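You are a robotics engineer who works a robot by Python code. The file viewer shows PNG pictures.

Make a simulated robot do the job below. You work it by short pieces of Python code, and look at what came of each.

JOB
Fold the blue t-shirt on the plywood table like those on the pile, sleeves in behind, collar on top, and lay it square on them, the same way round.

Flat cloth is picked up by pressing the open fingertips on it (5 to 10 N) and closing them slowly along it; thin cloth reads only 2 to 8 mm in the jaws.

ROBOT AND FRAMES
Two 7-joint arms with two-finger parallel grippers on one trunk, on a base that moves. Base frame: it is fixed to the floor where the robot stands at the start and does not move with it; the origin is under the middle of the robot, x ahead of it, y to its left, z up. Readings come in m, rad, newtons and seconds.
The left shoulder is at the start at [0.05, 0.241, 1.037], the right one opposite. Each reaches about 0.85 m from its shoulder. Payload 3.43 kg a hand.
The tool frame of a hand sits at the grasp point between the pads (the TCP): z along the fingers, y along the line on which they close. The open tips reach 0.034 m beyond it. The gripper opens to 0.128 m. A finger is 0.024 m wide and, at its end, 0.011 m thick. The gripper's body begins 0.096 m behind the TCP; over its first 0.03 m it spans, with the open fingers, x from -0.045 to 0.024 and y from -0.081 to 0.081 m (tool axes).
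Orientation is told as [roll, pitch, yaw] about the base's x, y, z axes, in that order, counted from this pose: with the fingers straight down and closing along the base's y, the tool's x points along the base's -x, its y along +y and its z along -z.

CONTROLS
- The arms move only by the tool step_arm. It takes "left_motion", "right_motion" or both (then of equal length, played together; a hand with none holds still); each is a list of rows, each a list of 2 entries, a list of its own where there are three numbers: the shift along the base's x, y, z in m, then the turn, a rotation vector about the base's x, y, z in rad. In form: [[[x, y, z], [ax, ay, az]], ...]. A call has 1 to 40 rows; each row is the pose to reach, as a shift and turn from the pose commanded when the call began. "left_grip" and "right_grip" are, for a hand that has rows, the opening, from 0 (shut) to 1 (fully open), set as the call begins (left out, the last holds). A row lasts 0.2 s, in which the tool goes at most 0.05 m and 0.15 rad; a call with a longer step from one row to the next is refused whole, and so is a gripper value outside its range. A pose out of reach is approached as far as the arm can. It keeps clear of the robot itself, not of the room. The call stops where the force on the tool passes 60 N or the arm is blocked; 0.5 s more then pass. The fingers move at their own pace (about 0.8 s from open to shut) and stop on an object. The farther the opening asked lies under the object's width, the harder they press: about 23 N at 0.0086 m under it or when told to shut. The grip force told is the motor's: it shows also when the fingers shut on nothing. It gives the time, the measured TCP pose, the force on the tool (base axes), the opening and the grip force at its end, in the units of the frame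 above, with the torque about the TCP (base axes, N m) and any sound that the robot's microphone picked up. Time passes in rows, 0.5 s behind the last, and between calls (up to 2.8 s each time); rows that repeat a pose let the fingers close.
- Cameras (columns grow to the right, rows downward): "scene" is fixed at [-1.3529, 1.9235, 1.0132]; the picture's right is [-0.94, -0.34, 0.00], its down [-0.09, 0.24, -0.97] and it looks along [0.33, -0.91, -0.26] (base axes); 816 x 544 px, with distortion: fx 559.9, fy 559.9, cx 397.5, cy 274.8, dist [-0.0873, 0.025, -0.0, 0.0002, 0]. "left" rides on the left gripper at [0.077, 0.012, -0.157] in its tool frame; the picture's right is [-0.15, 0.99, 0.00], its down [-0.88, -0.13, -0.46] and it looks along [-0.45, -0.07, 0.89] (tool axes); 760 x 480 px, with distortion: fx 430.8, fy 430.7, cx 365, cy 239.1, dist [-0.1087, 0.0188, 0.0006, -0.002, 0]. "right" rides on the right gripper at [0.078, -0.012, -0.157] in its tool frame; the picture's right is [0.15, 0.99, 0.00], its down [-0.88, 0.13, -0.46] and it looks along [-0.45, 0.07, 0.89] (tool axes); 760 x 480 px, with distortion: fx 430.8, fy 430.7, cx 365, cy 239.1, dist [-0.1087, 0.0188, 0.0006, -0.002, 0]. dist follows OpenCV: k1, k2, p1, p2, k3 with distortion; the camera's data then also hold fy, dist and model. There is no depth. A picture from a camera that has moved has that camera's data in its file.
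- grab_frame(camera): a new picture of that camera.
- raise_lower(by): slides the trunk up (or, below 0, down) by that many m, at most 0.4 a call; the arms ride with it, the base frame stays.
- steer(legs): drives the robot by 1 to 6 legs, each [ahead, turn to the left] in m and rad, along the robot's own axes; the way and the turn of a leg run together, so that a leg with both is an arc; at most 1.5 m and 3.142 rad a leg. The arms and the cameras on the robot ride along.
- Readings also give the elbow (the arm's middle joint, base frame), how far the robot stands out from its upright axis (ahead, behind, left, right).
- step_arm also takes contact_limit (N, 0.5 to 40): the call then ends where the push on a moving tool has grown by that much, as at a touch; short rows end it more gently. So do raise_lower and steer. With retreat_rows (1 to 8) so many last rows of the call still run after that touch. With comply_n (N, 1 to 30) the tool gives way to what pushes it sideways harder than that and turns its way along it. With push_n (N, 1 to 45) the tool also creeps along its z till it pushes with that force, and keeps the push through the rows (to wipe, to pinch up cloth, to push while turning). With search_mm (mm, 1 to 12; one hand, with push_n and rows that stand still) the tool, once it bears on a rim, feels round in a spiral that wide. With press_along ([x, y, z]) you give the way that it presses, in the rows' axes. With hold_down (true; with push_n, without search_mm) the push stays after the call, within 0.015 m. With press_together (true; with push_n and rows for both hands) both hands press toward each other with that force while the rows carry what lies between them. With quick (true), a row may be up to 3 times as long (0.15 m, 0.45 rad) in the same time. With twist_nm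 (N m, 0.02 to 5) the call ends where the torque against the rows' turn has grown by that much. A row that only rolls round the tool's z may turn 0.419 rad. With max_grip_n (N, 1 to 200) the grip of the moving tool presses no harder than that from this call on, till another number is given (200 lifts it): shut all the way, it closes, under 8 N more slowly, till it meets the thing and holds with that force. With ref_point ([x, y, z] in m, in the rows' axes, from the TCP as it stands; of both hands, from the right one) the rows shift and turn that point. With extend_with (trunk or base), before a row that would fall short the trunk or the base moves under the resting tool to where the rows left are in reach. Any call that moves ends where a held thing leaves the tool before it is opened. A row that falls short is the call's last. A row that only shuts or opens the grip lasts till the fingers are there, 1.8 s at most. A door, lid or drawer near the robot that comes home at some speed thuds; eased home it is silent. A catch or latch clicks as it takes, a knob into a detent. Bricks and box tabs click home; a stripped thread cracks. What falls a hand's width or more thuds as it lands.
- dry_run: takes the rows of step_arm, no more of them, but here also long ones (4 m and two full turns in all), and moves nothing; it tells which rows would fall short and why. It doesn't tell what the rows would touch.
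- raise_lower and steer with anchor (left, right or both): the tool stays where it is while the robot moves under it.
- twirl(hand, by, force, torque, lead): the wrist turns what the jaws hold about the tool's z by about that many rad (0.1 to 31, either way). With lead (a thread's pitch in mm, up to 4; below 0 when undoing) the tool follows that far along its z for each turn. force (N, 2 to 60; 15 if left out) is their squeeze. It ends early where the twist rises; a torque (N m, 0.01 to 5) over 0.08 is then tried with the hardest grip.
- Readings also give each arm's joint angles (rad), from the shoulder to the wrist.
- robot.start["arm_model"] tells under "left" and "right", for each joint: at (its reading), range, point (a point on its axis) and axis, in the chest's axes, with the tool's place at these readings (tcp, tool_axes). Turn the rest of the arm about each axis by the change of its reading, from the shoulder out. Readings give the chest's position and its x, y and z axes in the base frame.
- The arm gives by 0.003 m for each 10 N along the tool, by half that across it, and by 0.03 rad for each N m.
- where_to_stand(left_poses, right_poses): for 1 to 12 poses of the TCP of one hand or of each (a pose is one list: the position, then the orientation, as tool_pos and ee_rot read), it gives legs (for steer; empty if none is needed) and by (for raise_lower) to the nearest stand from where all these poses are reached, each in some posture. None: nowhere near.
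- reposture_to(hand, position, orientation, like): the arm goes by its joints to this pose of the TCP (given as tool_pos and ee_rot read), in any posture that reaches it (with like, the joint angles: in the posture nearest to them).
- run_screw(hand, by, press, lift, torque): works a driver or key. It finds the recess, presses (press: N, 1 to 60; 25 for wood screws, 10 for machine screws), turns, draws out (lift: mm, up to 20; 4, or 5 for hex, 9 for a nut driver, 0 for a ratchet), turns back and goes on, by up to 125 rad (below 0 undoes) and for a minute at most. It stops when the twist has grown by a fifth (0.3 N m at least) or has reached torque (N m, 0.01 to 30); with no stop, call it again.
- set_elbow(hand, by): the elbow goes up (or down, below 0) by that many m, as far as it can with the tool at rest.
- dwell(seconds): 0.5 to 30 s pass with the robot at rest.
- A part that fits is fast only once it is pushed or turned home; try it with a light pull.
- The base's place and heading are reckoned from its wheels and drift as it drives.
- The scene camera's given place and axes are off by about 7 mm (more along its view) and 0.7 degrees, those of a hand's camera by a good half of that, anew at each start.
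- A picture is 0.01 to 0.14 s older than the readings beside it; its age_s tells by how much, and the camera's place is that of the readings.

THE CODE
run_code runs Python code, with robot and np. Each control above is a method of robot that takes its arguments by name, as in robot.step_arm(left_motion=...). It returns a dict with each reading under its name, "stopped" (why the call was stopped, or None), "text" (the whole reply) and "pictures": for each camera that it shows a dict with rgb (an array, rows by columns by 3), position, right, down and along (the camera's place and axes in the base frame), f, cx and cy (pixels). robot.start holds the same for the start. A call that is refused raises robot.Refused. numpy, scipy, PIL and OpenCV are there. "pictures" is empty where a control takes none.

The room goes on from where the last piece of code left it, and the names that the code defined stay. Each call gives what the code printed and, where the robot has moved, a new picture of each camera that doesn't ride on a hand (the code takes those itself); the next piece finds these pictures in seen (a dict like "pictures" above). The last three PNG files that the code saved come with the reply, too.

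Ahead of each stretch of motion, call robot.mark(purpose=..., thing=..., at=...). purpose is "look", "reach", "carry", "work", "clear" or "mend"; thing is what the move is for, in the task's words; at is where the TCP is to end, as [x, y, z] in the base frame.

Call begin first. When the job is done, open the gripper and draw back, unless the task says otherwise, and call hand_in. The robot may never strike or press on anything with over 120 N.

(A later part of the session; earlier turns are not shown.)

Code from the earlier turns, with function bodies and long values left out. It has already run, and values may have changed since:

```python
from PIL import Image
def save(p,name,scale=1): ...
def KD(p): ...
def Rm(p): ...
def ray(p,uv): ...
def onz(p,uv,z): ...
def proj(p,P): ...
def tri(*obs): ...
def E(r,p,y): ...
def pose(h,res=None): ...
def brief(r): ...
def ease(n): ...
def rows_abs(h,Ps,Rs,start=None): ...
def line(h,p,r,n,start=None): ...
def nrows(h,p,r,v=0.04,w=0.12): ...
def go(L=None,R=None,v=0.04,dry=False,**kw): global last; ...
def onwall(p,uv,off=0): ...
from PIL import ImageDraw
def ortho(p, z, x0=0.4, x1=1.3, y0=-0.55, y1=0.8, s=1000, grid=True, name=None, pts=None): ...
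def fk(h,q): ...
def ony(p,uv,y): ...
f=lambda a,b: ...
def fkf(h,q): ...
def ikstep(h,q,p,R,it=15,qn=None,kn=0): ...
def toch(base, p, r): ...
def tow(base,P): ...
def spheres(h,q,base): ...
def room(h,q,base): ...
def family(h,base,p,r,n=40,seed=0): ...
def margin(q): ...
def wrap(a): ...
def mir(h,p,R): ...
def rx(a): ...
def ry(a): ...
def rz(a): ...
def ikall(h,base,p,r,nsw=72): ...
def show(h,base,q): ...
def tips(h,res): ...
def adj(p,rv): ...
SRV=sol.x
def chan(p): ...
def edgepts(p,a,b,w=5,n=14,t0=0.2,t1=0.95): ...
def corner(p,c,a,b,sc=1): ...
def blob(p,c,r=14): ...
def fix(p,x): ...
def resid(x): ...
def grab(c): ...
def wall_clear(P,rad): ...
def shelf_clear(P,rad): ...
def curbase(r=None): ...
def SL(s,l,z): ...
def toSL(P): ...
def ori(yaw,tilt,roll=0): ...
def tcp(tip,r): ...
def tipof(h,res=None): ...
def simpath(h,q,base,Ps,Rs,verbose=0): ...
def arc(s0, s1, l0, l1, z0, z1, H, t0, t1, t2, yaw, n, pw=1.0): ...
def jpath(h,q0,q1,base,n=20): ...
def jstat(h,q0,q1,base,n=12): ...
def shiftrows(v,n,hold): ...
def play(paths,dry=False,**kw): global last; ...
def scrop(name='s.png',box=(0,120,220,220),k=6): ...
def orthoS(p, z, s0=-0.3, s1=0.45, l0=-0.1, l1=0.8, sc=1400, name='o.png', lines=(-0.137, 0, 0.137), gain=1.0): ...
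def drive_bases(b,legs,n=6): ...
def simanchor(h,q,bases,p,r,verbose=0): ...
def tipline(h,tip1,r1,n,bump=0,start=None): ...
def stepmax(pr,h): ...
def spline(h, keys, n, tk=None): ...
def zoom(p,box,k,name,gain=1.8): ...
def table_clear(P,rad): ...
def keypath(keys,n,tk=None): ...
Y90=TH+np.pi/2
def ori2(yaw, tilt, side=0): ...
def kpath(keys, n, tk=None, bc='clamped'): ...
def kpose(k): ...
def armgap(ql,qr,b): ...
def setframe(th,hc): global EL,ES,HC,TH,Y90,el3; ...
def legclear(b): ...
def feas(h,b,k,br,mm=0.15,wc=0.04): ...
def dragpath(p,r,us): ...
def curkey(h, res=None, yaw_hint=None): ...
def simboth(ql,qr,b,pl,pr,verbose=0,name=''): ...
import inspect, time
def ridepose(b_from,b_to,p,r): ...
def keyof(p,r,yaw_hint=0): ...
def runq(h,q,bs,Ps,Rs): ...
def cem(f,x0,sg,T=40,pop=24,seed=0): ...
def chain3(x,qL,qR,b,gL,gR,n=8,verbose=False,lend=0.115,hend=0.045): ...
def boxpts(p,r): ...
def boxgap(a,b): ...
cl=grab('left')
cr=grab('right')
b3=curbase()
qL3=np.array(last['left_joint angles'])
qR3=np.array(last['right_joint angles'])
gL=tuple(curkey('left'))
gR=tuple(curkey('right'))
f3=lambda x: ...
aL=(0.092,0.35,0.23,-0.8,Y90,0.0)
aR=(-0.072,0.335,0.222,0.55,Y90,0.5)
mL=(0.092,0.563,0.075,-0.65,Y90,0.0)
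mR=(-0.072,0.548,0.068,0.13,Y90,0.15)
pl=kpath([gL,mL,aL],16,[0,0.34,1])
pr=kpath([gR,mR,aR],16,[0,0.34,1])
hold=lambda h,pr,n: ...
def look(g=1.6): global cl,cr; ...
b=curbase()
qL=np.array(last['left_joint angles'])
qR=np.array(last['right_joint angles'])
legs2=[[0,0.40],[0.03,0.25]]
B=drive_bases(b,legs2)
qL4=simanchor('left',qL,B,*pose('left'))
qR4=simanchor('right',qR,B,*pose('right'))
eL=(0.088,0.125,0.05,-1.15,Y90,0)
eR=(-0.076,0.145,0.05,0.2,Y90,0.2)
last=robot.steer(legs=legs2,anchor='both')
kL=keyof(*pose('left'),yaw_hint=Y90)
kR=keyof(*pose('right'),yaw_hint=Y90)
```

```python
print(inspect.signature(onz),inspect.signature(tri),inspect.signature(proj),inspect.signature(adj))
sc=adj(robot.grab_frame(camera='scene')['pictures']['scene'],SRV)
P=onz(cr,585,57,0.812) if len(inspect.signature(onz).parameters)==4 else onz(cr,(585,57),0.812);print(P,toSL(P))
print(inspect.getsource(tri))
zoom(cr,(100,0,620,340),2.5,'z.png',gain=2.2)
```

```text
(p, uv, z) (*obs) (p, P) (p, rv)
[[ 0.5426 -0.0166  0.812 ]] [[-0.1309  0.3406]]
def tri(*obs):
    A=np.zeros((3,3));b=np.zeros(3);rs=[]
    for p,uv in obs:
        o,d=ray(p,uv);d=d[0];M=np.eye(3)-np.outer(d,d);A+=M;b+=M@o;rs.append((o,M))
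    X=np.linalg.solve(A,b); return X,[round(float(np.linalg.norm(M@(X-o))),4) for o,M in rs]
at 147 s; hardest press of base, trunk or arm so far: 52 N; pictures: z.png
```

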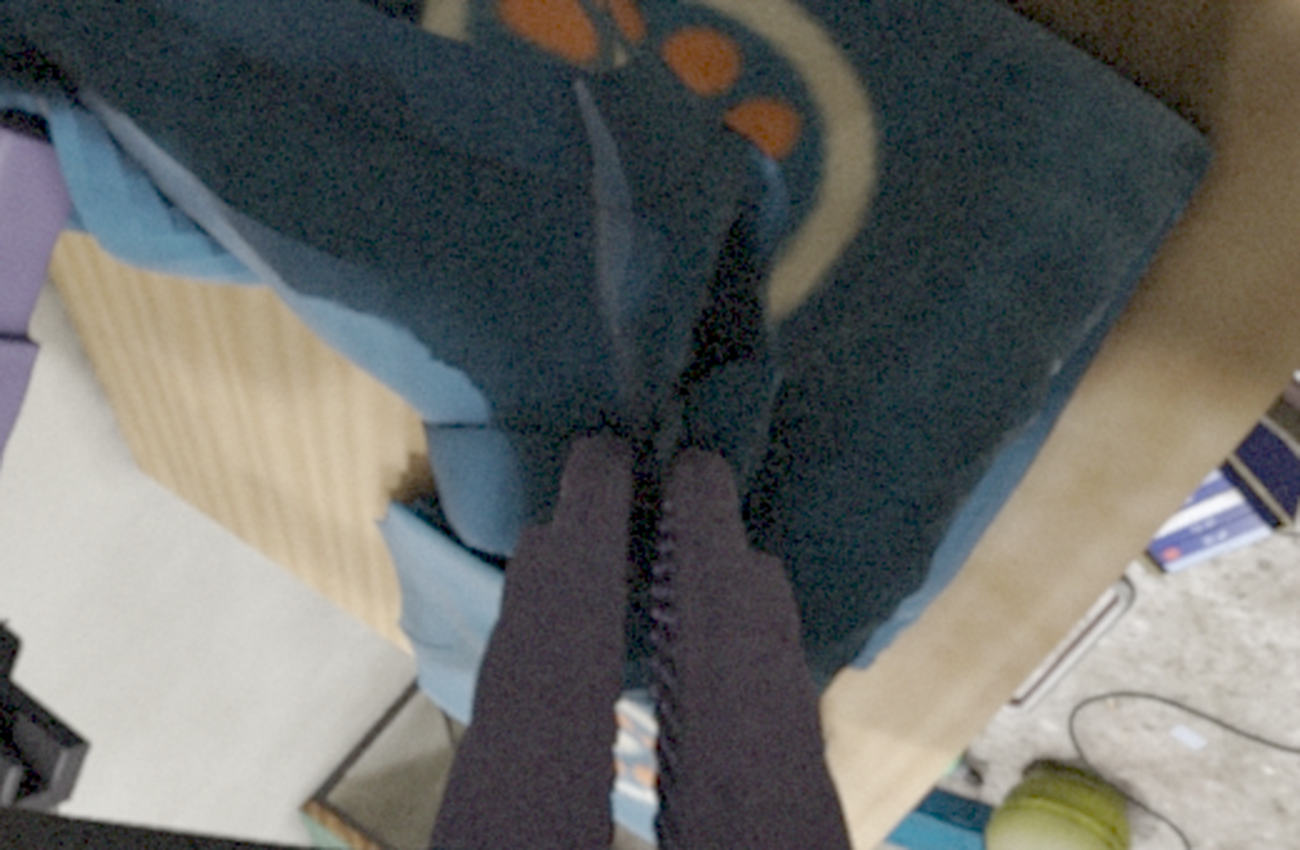

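```python
b=curbase();qL=np.array(last['left_joint angles']);qR=np.array(last['right_joint angles'])
eL=(0.089,0.128,0.06,-1.15,Y90,0);eR=(-0.075,0.15,0.058,0.2,Y90,0.2)
mL=(0.091,0.215,0.155,-1.0,Y90,0);mR=(-0.073,0.222,0.147,0.42,Y90,0.38)
pl=kpath([kL,mL,eL],16,[0,0.53,1]);pr=kpath([kR,mR,eR],16,[0,0.53,1])
simboth(qL,qR,b,pl,pr,name='down',verbose=5);print(stepmax(pl,'left'),stepmax(pr,'right'))
d=robot.dry_run(left_motion=rows_abs('left',*pl),right_motion=rows_abs('right',*pr))['text'];print(d)
if 'every row' in d:
    play({'left':pl,'right':pr})
    look();scrop('s.png',(0,80,220,220),6)
    orthoS(cl,0.815,s0=-0.25,s1=0.25,l0=-0.05,l1=0.55,sc=1600,name='o.png',gain=1.6)
```

```text
== down steps [(np.float64(0.027), 0.034), (np.float64(0.023), 0.051)]
left maxerr 0.0000 minmargin 0.73 wall 0.564 shelf 0.151 table 0.071
     [ 1.68  0.35 -1.71  1.19 -0.81  0.97 -0.95] [0.    0.749 0.564 0.151 0.262] [0.6  0.37 1.23]
     [ 1.53  0.59 -1.64  1.29 -0.75  0.97 -1.18] [0.    0.927 0.652 0.205 0.219] [0.58 0.45 1.18]
     [ 1.24  0.74 -1.51  1.11 -0.58  1.11 -1.62] [0.    0.896 0.69  0.296 0.13 ] [0.55 0.49 1.12]
     [ 1.1   0.68 -1.46  0.83 -0.49  1.28 -1.86] [0.    0.732 0.69  0.356 0.071] [0.55 0.47 1.09]
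     [ 1.1   0.68 -1.46  0.83 -0.49  1.28 -1.86] [0.    0.732 0.69  0.356 0.071] [0.55 0.47 1.09]
right maxerr 0.0000 minmargin 0.06 wall 0.092 shelf 0.325 table 0.092
     [ 0.59  0.38 -0.36  2.45  0.96 -1.9  -0.6 ] [0.    0.06  0.092 0.325 0.102] [ 0.4  -0.28  0.97]
     [ 0.64  0.23 -0.66  2.34  0.72 -1.9  -0.49] [0.    0.106 0.142 0.342 0.094] [ 0.42 -0.24  0.96]
     [ 0.69 -0.01 -0.94  1.98  0.52 -1.89 -0.38] [0.    0.116 0.208 0.371 0.095] [ 0.44 -0.16  0.97]
     [ 0.71 -0.15 -1.02  1.69  0.49 -1.87 -0.36] [0.    0.137 0.208 0.374 0.103] [ 0.45 -0.12  0.97]
     [ 0.71 -0.15 -1.02  1.69  0.49 -1.87 -0.36] [0.    0.137 0.208 0.374 0.103] [ 0.45 -0.12  0.97]
   armgap (np.float64(0.148), (8, 9)) at 0 q6R -1.9 q2 0.35 -0.15
(np.float64(0.027), 0.034) (np.float64(0.023), 0.051)
every row is in reach
t 150.7 stopped None
  left [0.7912 0.1975 0.8749] [-0.007  1.152  1.438] F [-2.2, 0.4, 1.2] gap 0.0053 gf 17.5 elb [0.546, 0.473, 1.083]
  right [0.6146 0.1596 0.8921] [-0.208 -0.201  1.487] F [1.8, -1.6, 0.2] gap 0.0053 gf 23.3 elb [0.473, -0.144, 1.001]
   left joints allow a turn about the tool's z of: [1.222, -5.236] | right joints allow a turn about the tool's z of: [1.571, -3.142] | trunk travel left (down, up): [-0.369, 0.032] | robot x, y, heading: [0.2134, 0.0908, -0.131] | stands out: [0.62, 0.28, 0.48, 0.3] | chest position: [0.2162, 0.0925, 1.1977] | hardest press of base, trunk or arm so far: 52 N | stops so far: 2
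   left tip [0.089  0.1282] 0.8611 [1.089, 0.682, -1.428, 0.836, -0.513, 1.278, -1.859]
   right tip [-0.0747  0.1499] 0.8595 [0.852, -0.075, -1.148, 1.695, 0.66, -1.778, -0.225]
at 151 s; hardest press of base, trunk or arm so far: 52 N; pictures: scene, a.png, s.png, o.png
```

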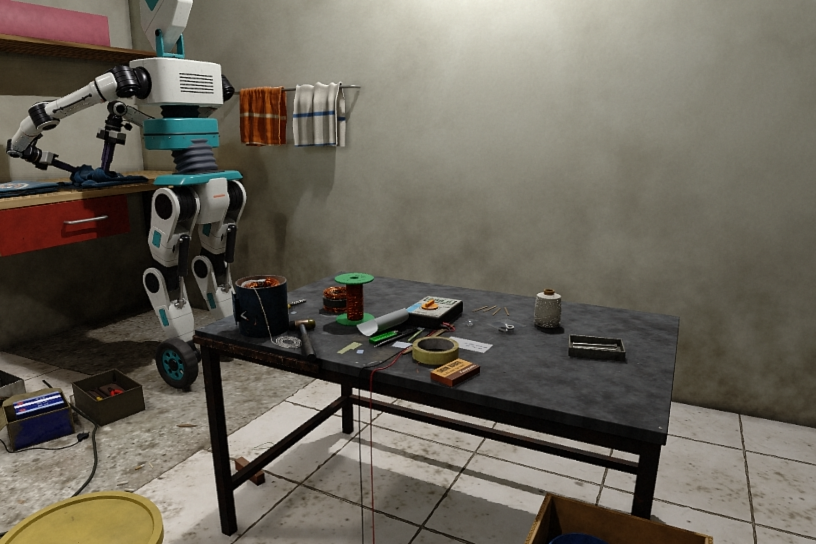

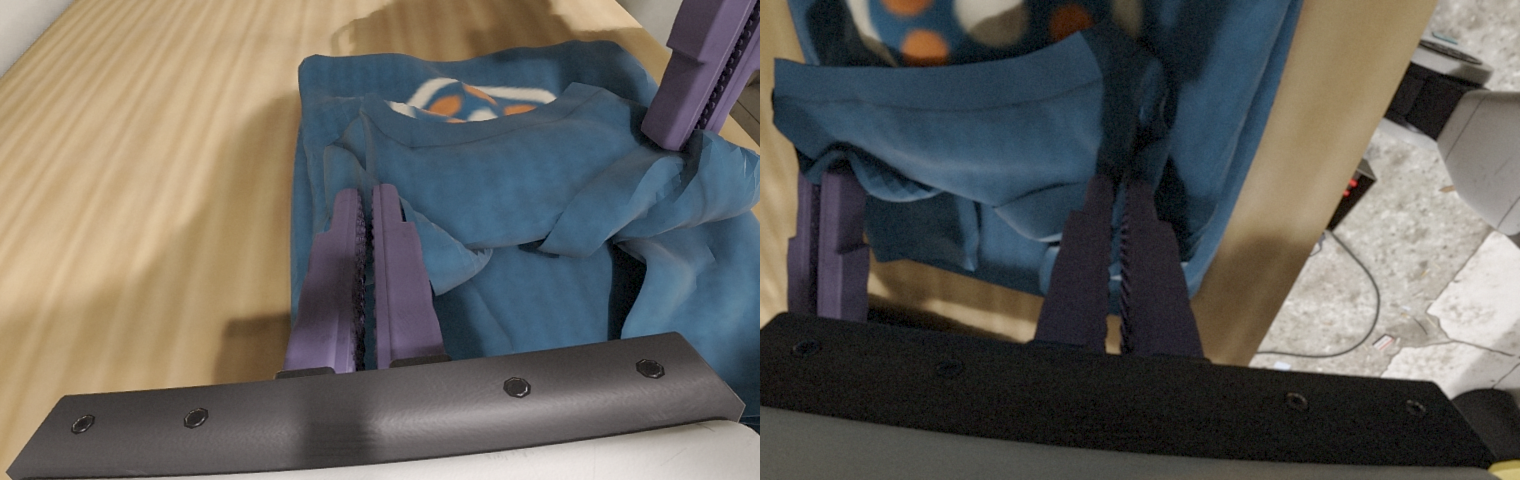

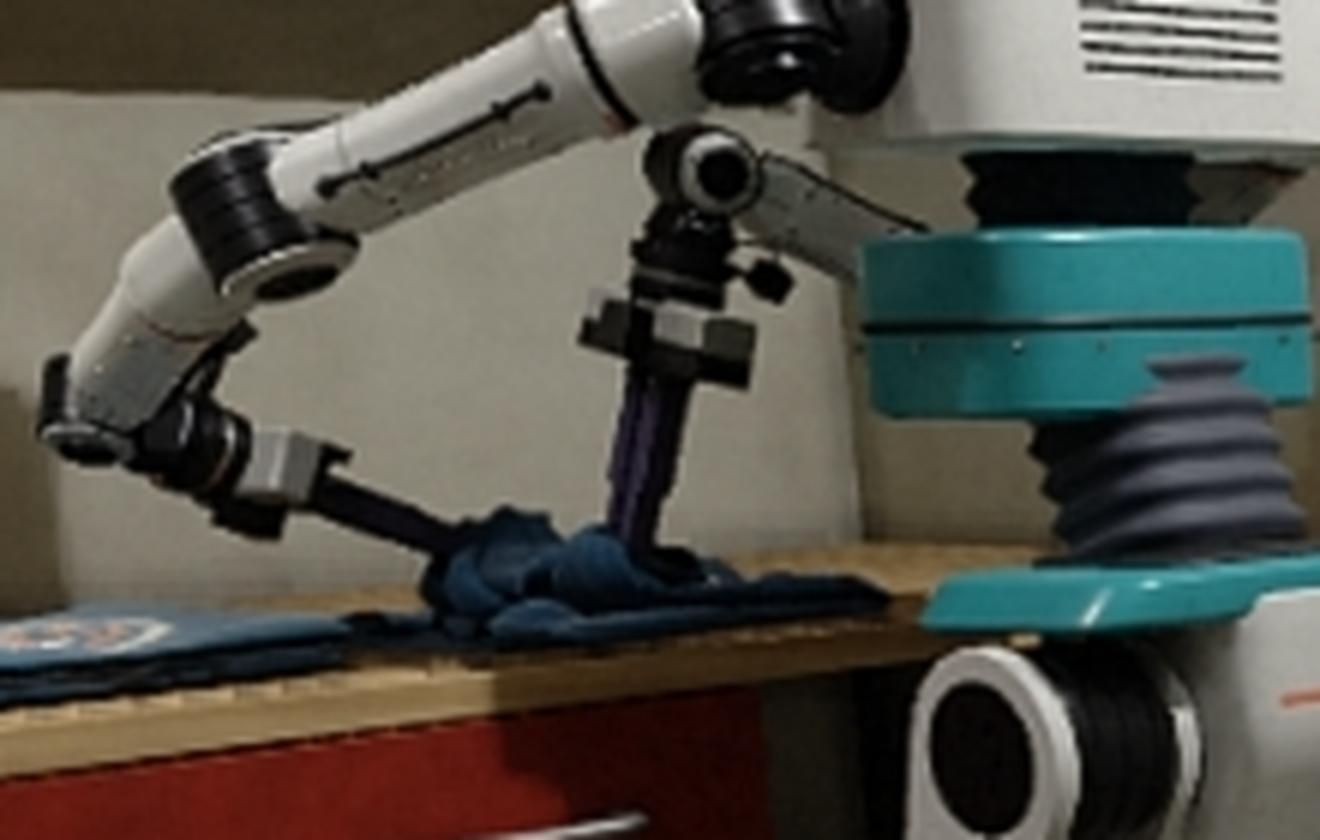

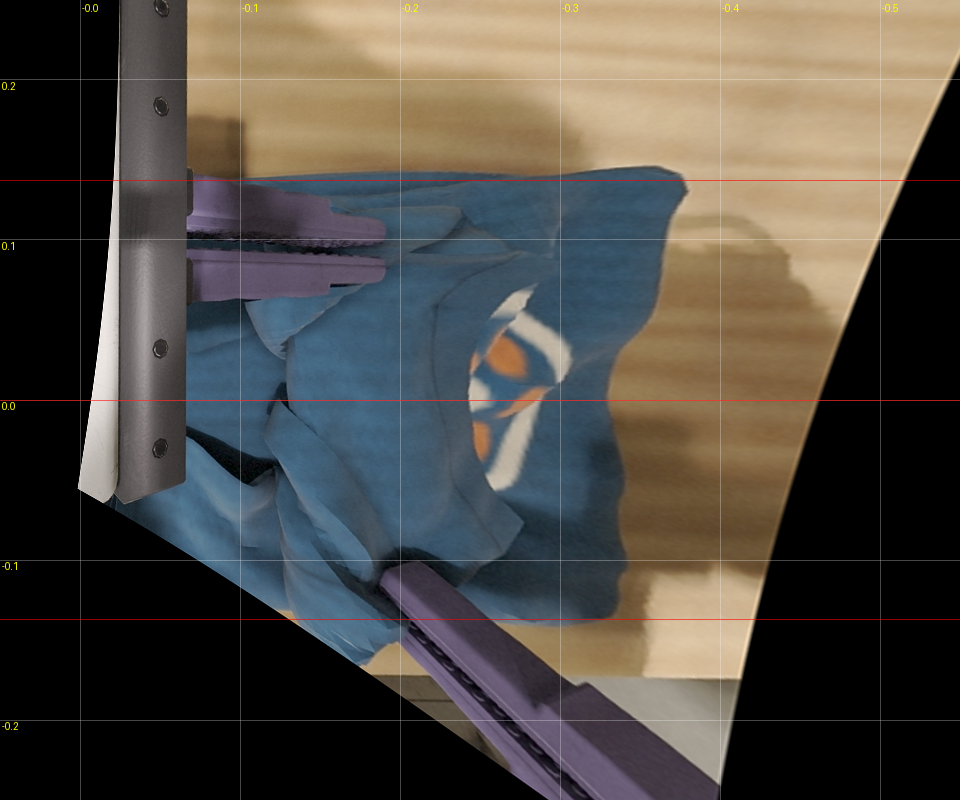

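```python
pic_e1=cl
b=curbase();qL=np.array(last['left_joint angles']);qR=np.array(last['right_joint angles'])
eL2=(0.090,0.103,0.042,-1.12,Y90,0);eR2=(-0.076,0.146,0.04,0.15,Y90,0.17)
pl=kpath([eL,eL2],5);pr=kpath([eR,eR2],5)
simboth(qL,qR,b,pl,pr,name='down')
d=robot.dry_run(left_motion=rows_abs('left',*pl),right_motion=rows_abs('right',*pr))['text'];print(d)
if 'every row' in d:
    play({'left':pl,'right':pr})
    look();scrop('s.png',(40,140,170,210),10)
    orthoS(cl,0.82,s0=-0.25,s1=0.25,l0=-0.05,l1=0.55,sc=1600,name='o.png',gain=1.6)
```

```text
== down steps [(np.float64(0.009), 0.009), (np.float64(0.005), 0.017)]
left maxerr 0.0000 minmargin 0.66 wall 0.690 shelf 0.358 table 0.056
right maxerr 0.0000 minmargin 0.22 wall 0.208 shelf 0.374 table 0.105
   armgap (np.float64(0.159), (8, 9)) at 0 q6R -1.78 q2 0.65 -0.11
every row is in reach
t 152.8 stopped None
  left [0.7944 0.2216 0.8579] [0.014 1.122 1.456] F [-3.6, 0.4, 0.5] gap 0.0053 gf 17.1 elb [0.548, 0.466, 1.079]
  right [0.6154 0.165  0.8742] [-0.171 -0.145  1.475] F [1.9, -0.8, -0.2] gap 0.0053 gf 23.1 elb [0.474, -0.13, 1.003]
   left joints allow a turn about the tool's z of: [1.222, -5.236] | right joints allow a turn about the tool's z of: [1.571, -3.142] | trunk travel left (down, up): [-0.369, 0.032] | robot x, y, heading: [0.2134, 0.0908, -0.131] | stands out: [0.62, 0.28, 0.48, 0.3] | chest position: [0.2161, 0.0924, 1.1977] | hardest press of base, trunk or arm so far: 52 N | stops so far: 2
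   left tip [0.089  0.1035] 0.8431 [1.08, 0.656, -1.431, 0.714, -0.531, 1.349, -1.904]
   right tip [-0.0757  0.1463] 0.841 [0.857, -0.12, -1.173, 1.593, 0.661, -1.782, -0.236]
at 154 s; hardest press of base, trunk or arm so far: 52 N; pictures: scene, a.png, s.png, o.png
```

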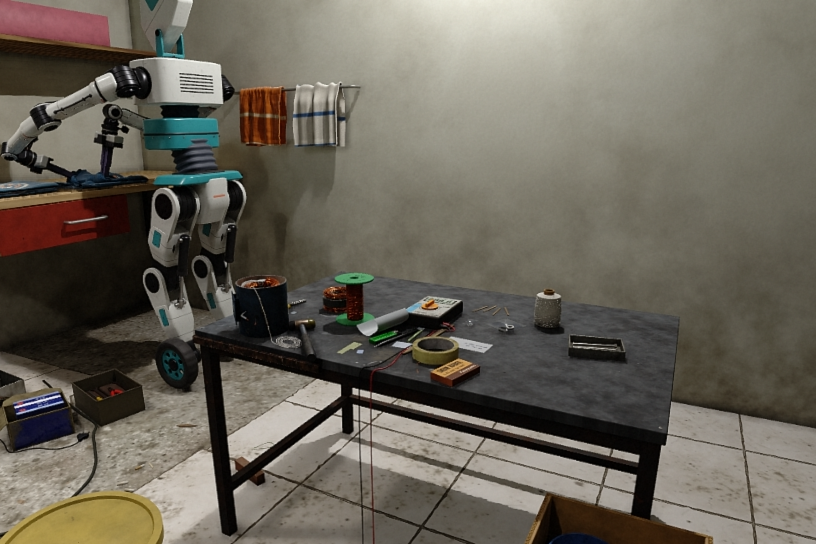

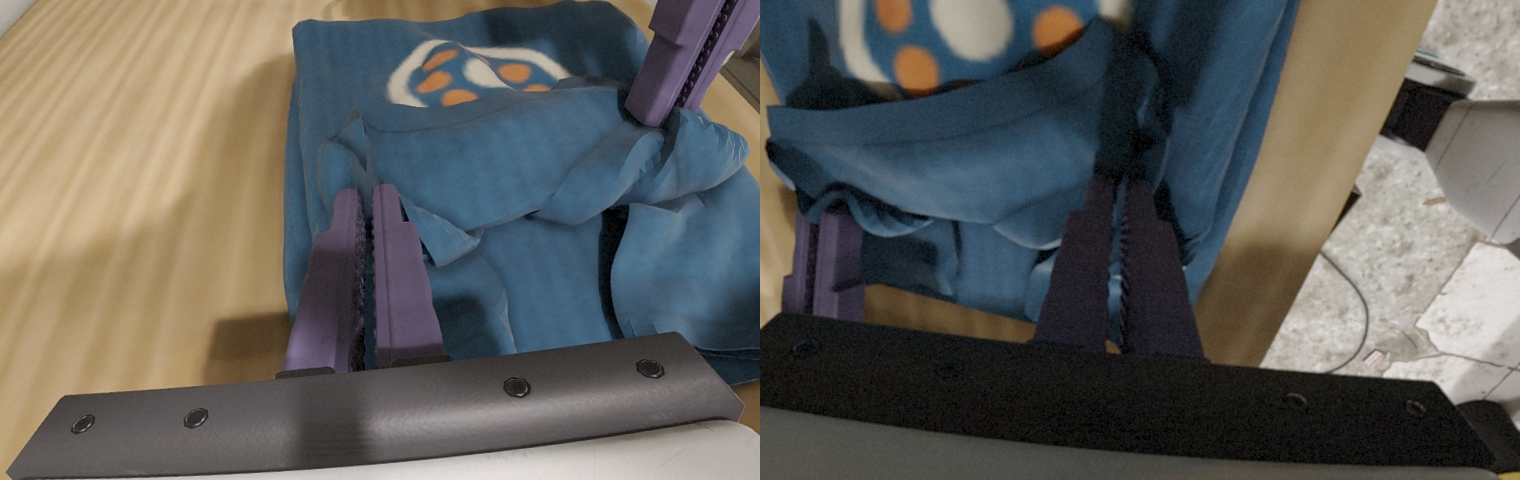

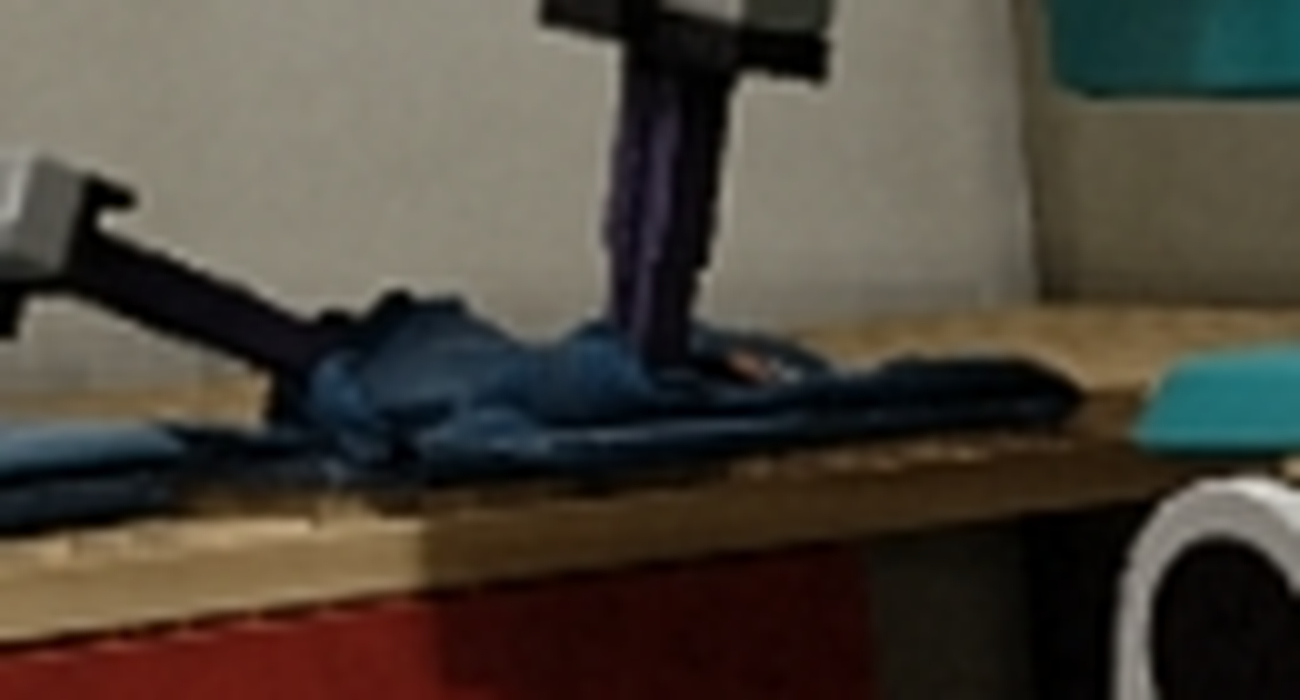

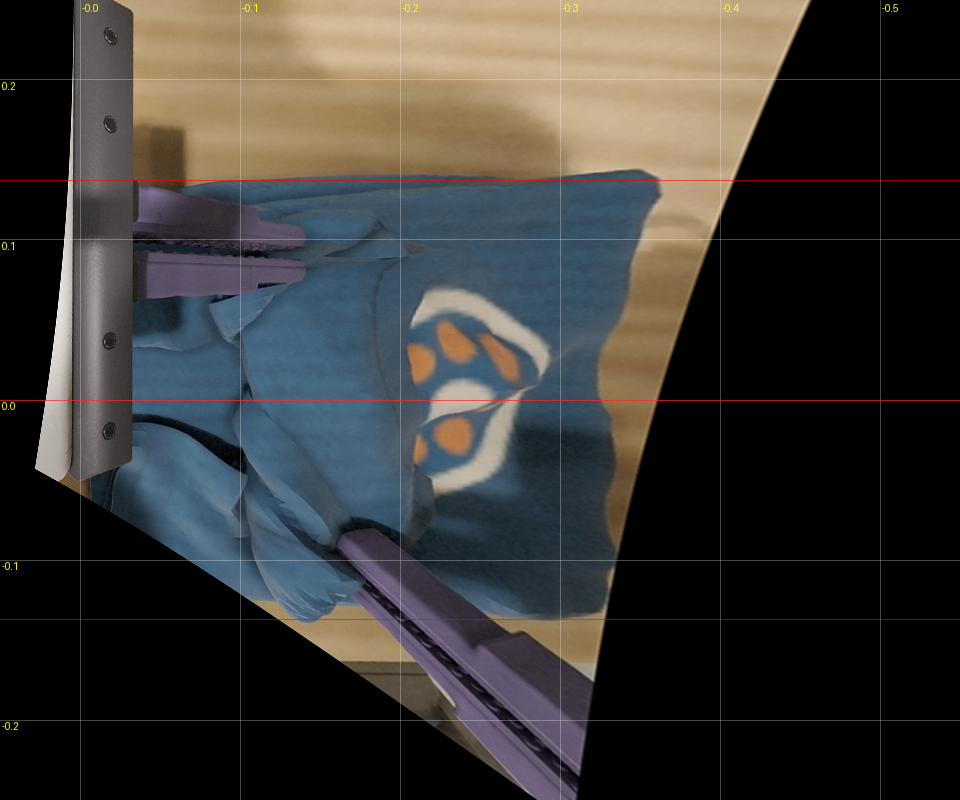

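```python
for a,b_ in(((314,56),(309,21)),((299,68),(293,32)),((580,40),(566,0)),((432,78),(430,40))):
    X,e=tri((pic_e1,a),(cl,b_));print(toSL(X).round(3),X[2].round(3),e)
sc=adj(robot.grab_frame(camera='scene')['pictures']['scene'],SRV)
I=Image.fromarray(sc['rgb'][150:205,60:165]).resize((105*14,55*14),Image.LANCZOS);I=Image.fromarray((255*(np.asarray(I)/255.)**(1/1.8)).astype(np.uint8));d=ImageDraw.Draw(I)
for s_,l_,z_,c in((0.14,0.36,0.82,'red'),(0.138,0.338,0.83,'yellow'),(-0.135,0.33,0.812,'lime'),(-0.127,0.008,0.805,'cyan'),(0.126,0.005,0.805,'cyan')):
    u=np.ravel(proj(sc,SL(s_,l_,z_)));x,y=(u[0]-60+.5)*14,(u[1]-150+.5)*14;d.ellipse([x-5,y-5,x+5,y+5],outline=c)
I.save('s.png')
zoom(cl,(260,0,660,160),3.5,'z.png',gain=2.0)
```

```text
[[0.138 0.429]] 0.788 [0.0006, 0.0006]
[[0.153 0.402]] 0.791 [0.0001, 0.0001]
[[-0.074  0.279]] 0.848 [0.0024, 0.0024]
[[0.024 0.339]] 0.795 [0.002, 0.002]
at 154 s; hardest press of base, trunk or arm so far: 52 N; pictures: s.png, z.png
```

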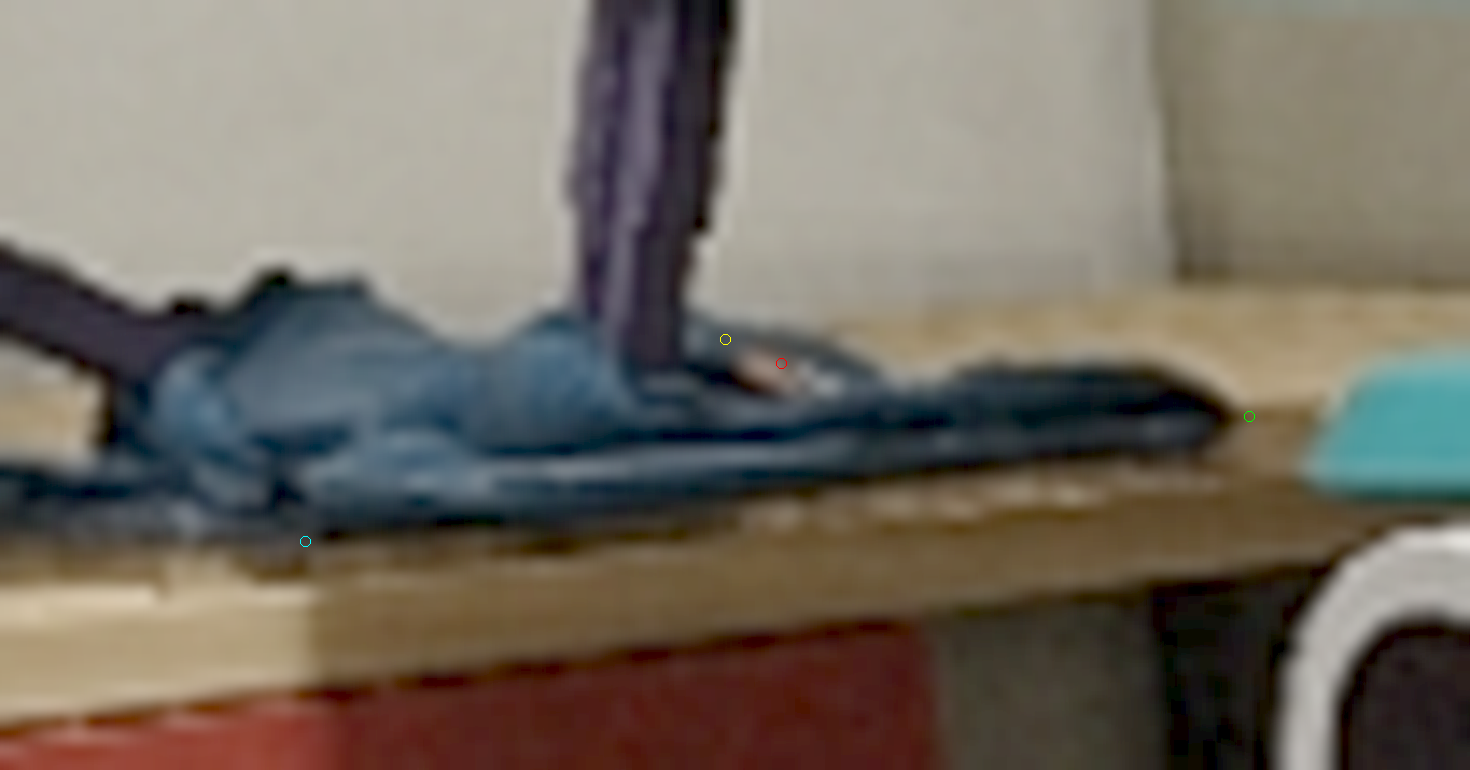

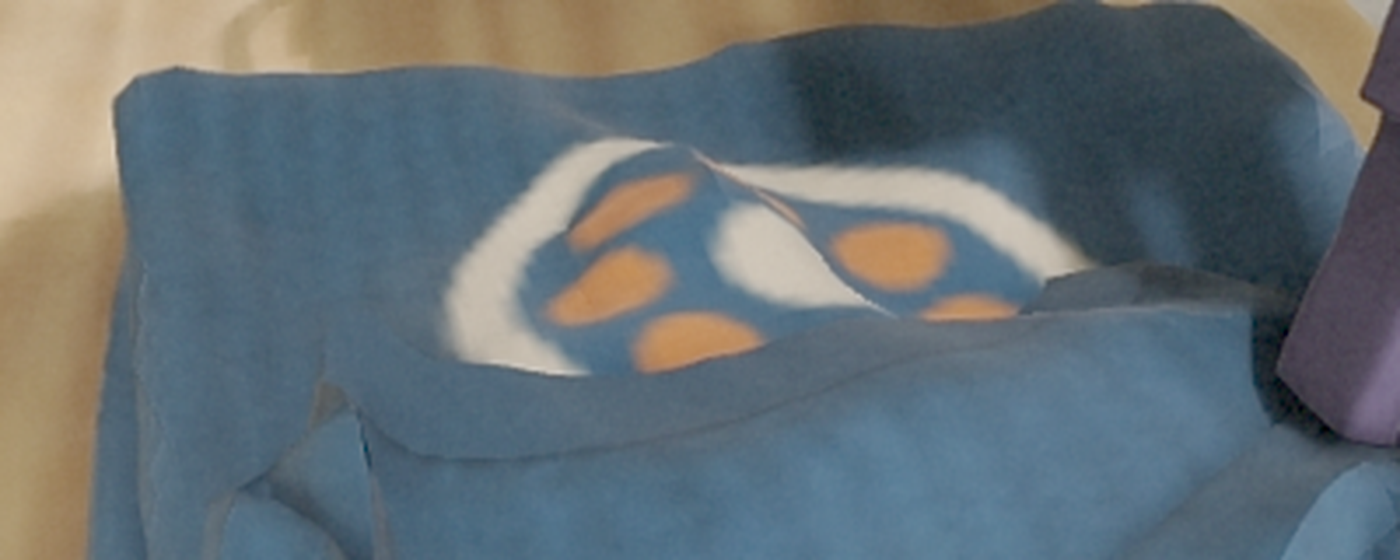

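```python
b=curbase();qL=np.array(last['left_joint angles']);qR=np.array(last['right_joint angles'])
eL3=(0.091,0.081,0.042,-1.08,Y90,0)
pl=kpath([eL2,eL3],4);simpath('left',qL,b,*pl)
d=robot.dry_run(left_motion=rows_abs('left',*pl))['text'];print(d)
if 'every row' in d:
    play({'left':pl})
    look()
    orthoS(cl,0.82,s0=-0.25,s1=0.25,l0=-0.05,l1=0.55,sc=1600,name='o.png',gain=1.6)
```

```text
left maxerr 0.0000 minmargin 0.63 wall 0.690 shelf 0.363 table 0.056
every row is in reach
t 154.7 stopped None
  left [0.7986 0.2427 0.8586] [-0.005  1.079  1.436] F [-5.3, -0.5, 0.5] gap 0.0055 gf 17.0 elb [0.548, 0.47, 1.085]
  right [0.6159 0.1651 0.8743] [-0.173 -0.147  1.475] F [2.7, 0.0, 0.0] gap 0.0053 gf 22.7 elb [0.474, -0.13, 1.003]
   left joints allow a turn about the tool's z of: [1.047, -5.236] | trunk travel left (down, up): [-0.369, 0.032] | robot x, y, heading: [0.2134, 0.0908, -0.131] | stands out: [0.62, 0.28, 0.49, 0.3] | chest position: [0.216, 0.0924, 1.1977] | hardest press of base, trunk or arm so far: 52 N | stops so far: 2
   left tip [0.0906 0.0814] 0.8425 [1.101, 0.674, -1.442, 0.689, -0.562, 1.375, -1.909]
at 156 s; hardest press of base, trunk or arm so far: 52 N; pictures: scene, a.png, o.png
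```

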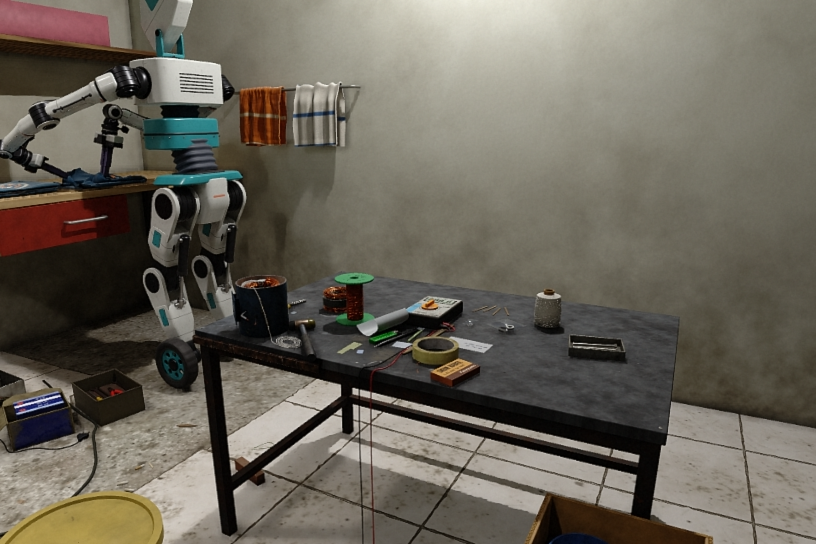

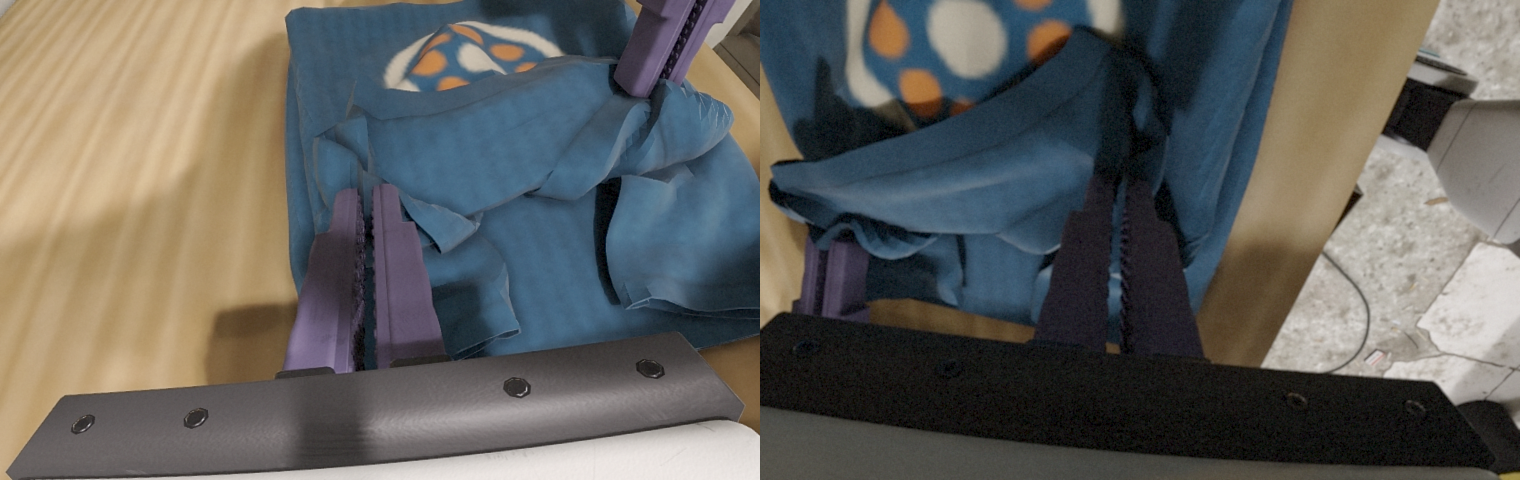

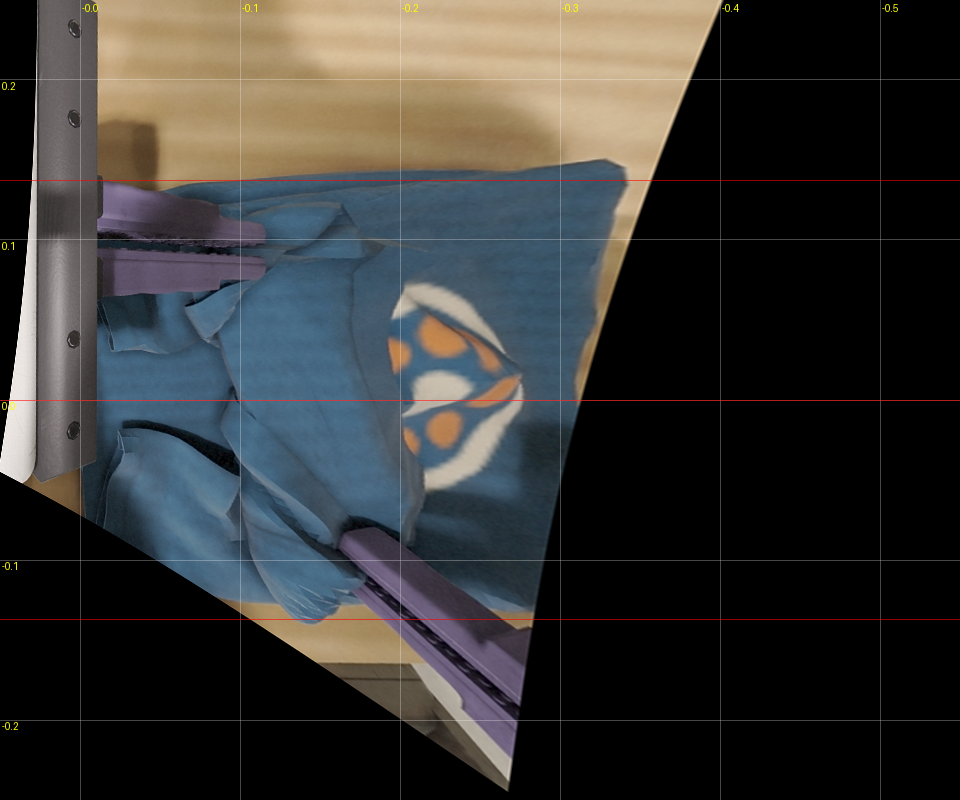

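```python
b=curbase();qL=np.array(last['left_joint angles']);qR=np.array(last['right_joint angles'])
vL=(0.03,0.13,0.145,-0.25,Y90,0);vR=(-0.03,0.29,0.11,0.55,Y90,0.05)
pl=kpath([eL3,(0.09,0.062,0.068,-1.0,Y90,0),(0.07,0.075,0.125,-0.65,Y90,0),vL],14,[0,0.3,0.62,1])
pr=kpath([eR2,(-0.079,0.155,0.075,0.2,Y90,0.17),(-0.06,0.225,0.108,0.4,Y90,0.12),vR],14,[0,0.3,0.62,1])
simboth(qL,qR,b,pl,pr,name='off',verbose=7);print(stepmax(pl,'left'),stepmax(pr,'right'))
pl=hold('left',pl,2);pr=hold('right',pr,2)
d=robot.dry_run(left_motion=rows_abs('left',*pl),right_motion=rows_abs('right',*pr))['text'];print(d)
```

```text
== off steps [(np.float64(0.021), 0.105), (np.float64(0.022), 0.052)]
left maxerr 0.0000 minmargin 0.63 wall 0.676 shelf 0.198 table 0.061
     [ 1.11  0.67 -1.44  0.69 -0.56  1.38 -1.9 ] [0.    0.629 0.69  0.361 0.061] [0.55 0.47 1.09]
     [ 1.44  0.9  -1.61  1.25 -0.89  1.21 -1.4 ] [0.    0.796 0.69  0.243 0.162] [0.53 0.53 1.17]
     [ 1.76  0.72 -1.8   1.63 -1.27  1.27 -0.72] [0.    0.742 0.676 0.198 0.209] [0.56 0.48 1.24]
right maxerr 0.0000 minmargin 0.17 wall 0.098 shelf 0.290 table 0.108
     [ 0.86 -0.12 -1.17  1.61  0.66 -1.79 -0.23] [0.    0.219 0.208 0.377 0.108] [ 0.48 -0.13  1.  ]
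     [ 0.81  0.14 -0.9   1.91  0.87 -1.8  -0.33] [0.    0.209 0.175 0.325 0.12 ] [ 0.46 -0.21  0.99]
     [ 0.71  0.38 -0.64  1.88  1.14 -1.69 -0.6 ] [0.    0.321 0.098 0.29  0.115] [ 0.42 -0.28  0.99]
   armgap (np.float64(0.166), (10, 9)) at 13 q6R -1.84 q2 0.67 -0.12
(np.float64(0.021), 0.105) (np.float64(0.022), 0.052)
every row is in reach
at 156 s; hardest press of base, trunk or arm so far: 52 N; pictures: scene
```

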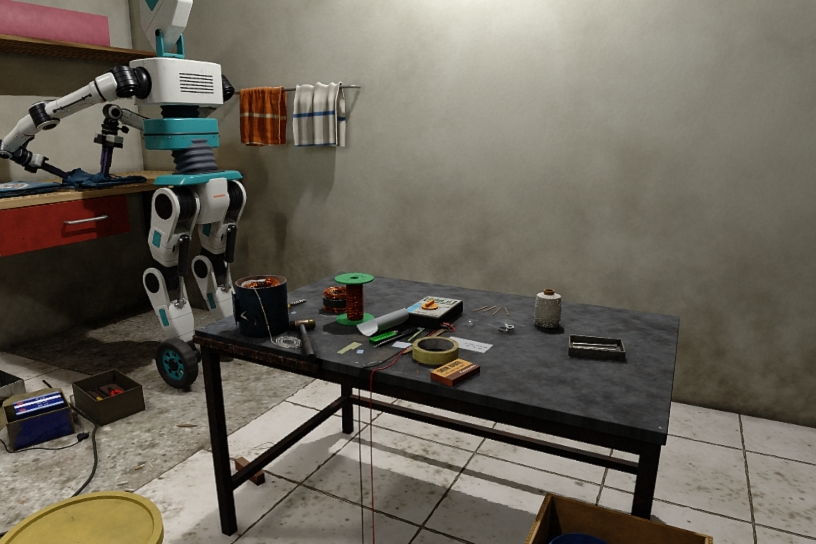

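```python
robot.mark(purpose='clear',thing='shoulders of the blue t-shirt',at=[float(v) for v in kpose(vL)[0]])
play({'left':pl,'right':pr},left_grip=0.35,right_grip=0.35)
look();scrop('s.png',(40,140,170,210),10)
A=orthoS(cl,0.82,s0=-0.22,s1=0.22,l0=-0.08,l1=0.42,sc=1500,name=None,gain=1.6);B_=orthoS(cr,0.82,s0=-0.22,s1=0.22,l0=-0.08,l1=0.42,sc=1500,name=None,gain=1.8)
Image.fromarray(np.hstack([A,B_])).save('o.png')
```

```text
t 160.3 stopped None
  left [0.731  0.1814 0.9793] [-0.005  0.244  1.452] F [-0.4, 1.7, -0.1] gap 0.0445 gf 0.2 elb [0.563, 0.482, 1.237]
  right [0.6441 0.0034 0.9397] [-0.058 -0.545  1.476] F [0.6, -0.7, 0.9] gap 0.0443 gf 0.1 elb [0.427, -0.307, 1.01]
   left joints allow a turn about the tool's z of: [2.269, -4.014] | right joints allow a turn about the tool's z of: [3.84, -2.443] | trunk travel left (down, up): [-0.369, 0.032] | robot x, y, heading: [0.2134, 0.0908, -0.131] | stands out: [0.56, 0.28, 0.5, 0.44] | chest position: [0.2161, 0.0926, 1.1975] | hardest press of base, trunk or arm so far: 52 N | stops so far: 2
   left tip [0.0315 0.1289] 0.9463 [1.751, 0.726, -1.789, 1.632, -1.288, 1.274, -0.702]
   right tip [-0.0313  0.2904] 0.9107 [0.798, 0.464, -0.771, 1.881, 1.225, -1.578, -0.552]
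at 160 s; hardest press of base, trunk or arm so far: 52 N; pictures: scene, a.png, s.png, o.png
```

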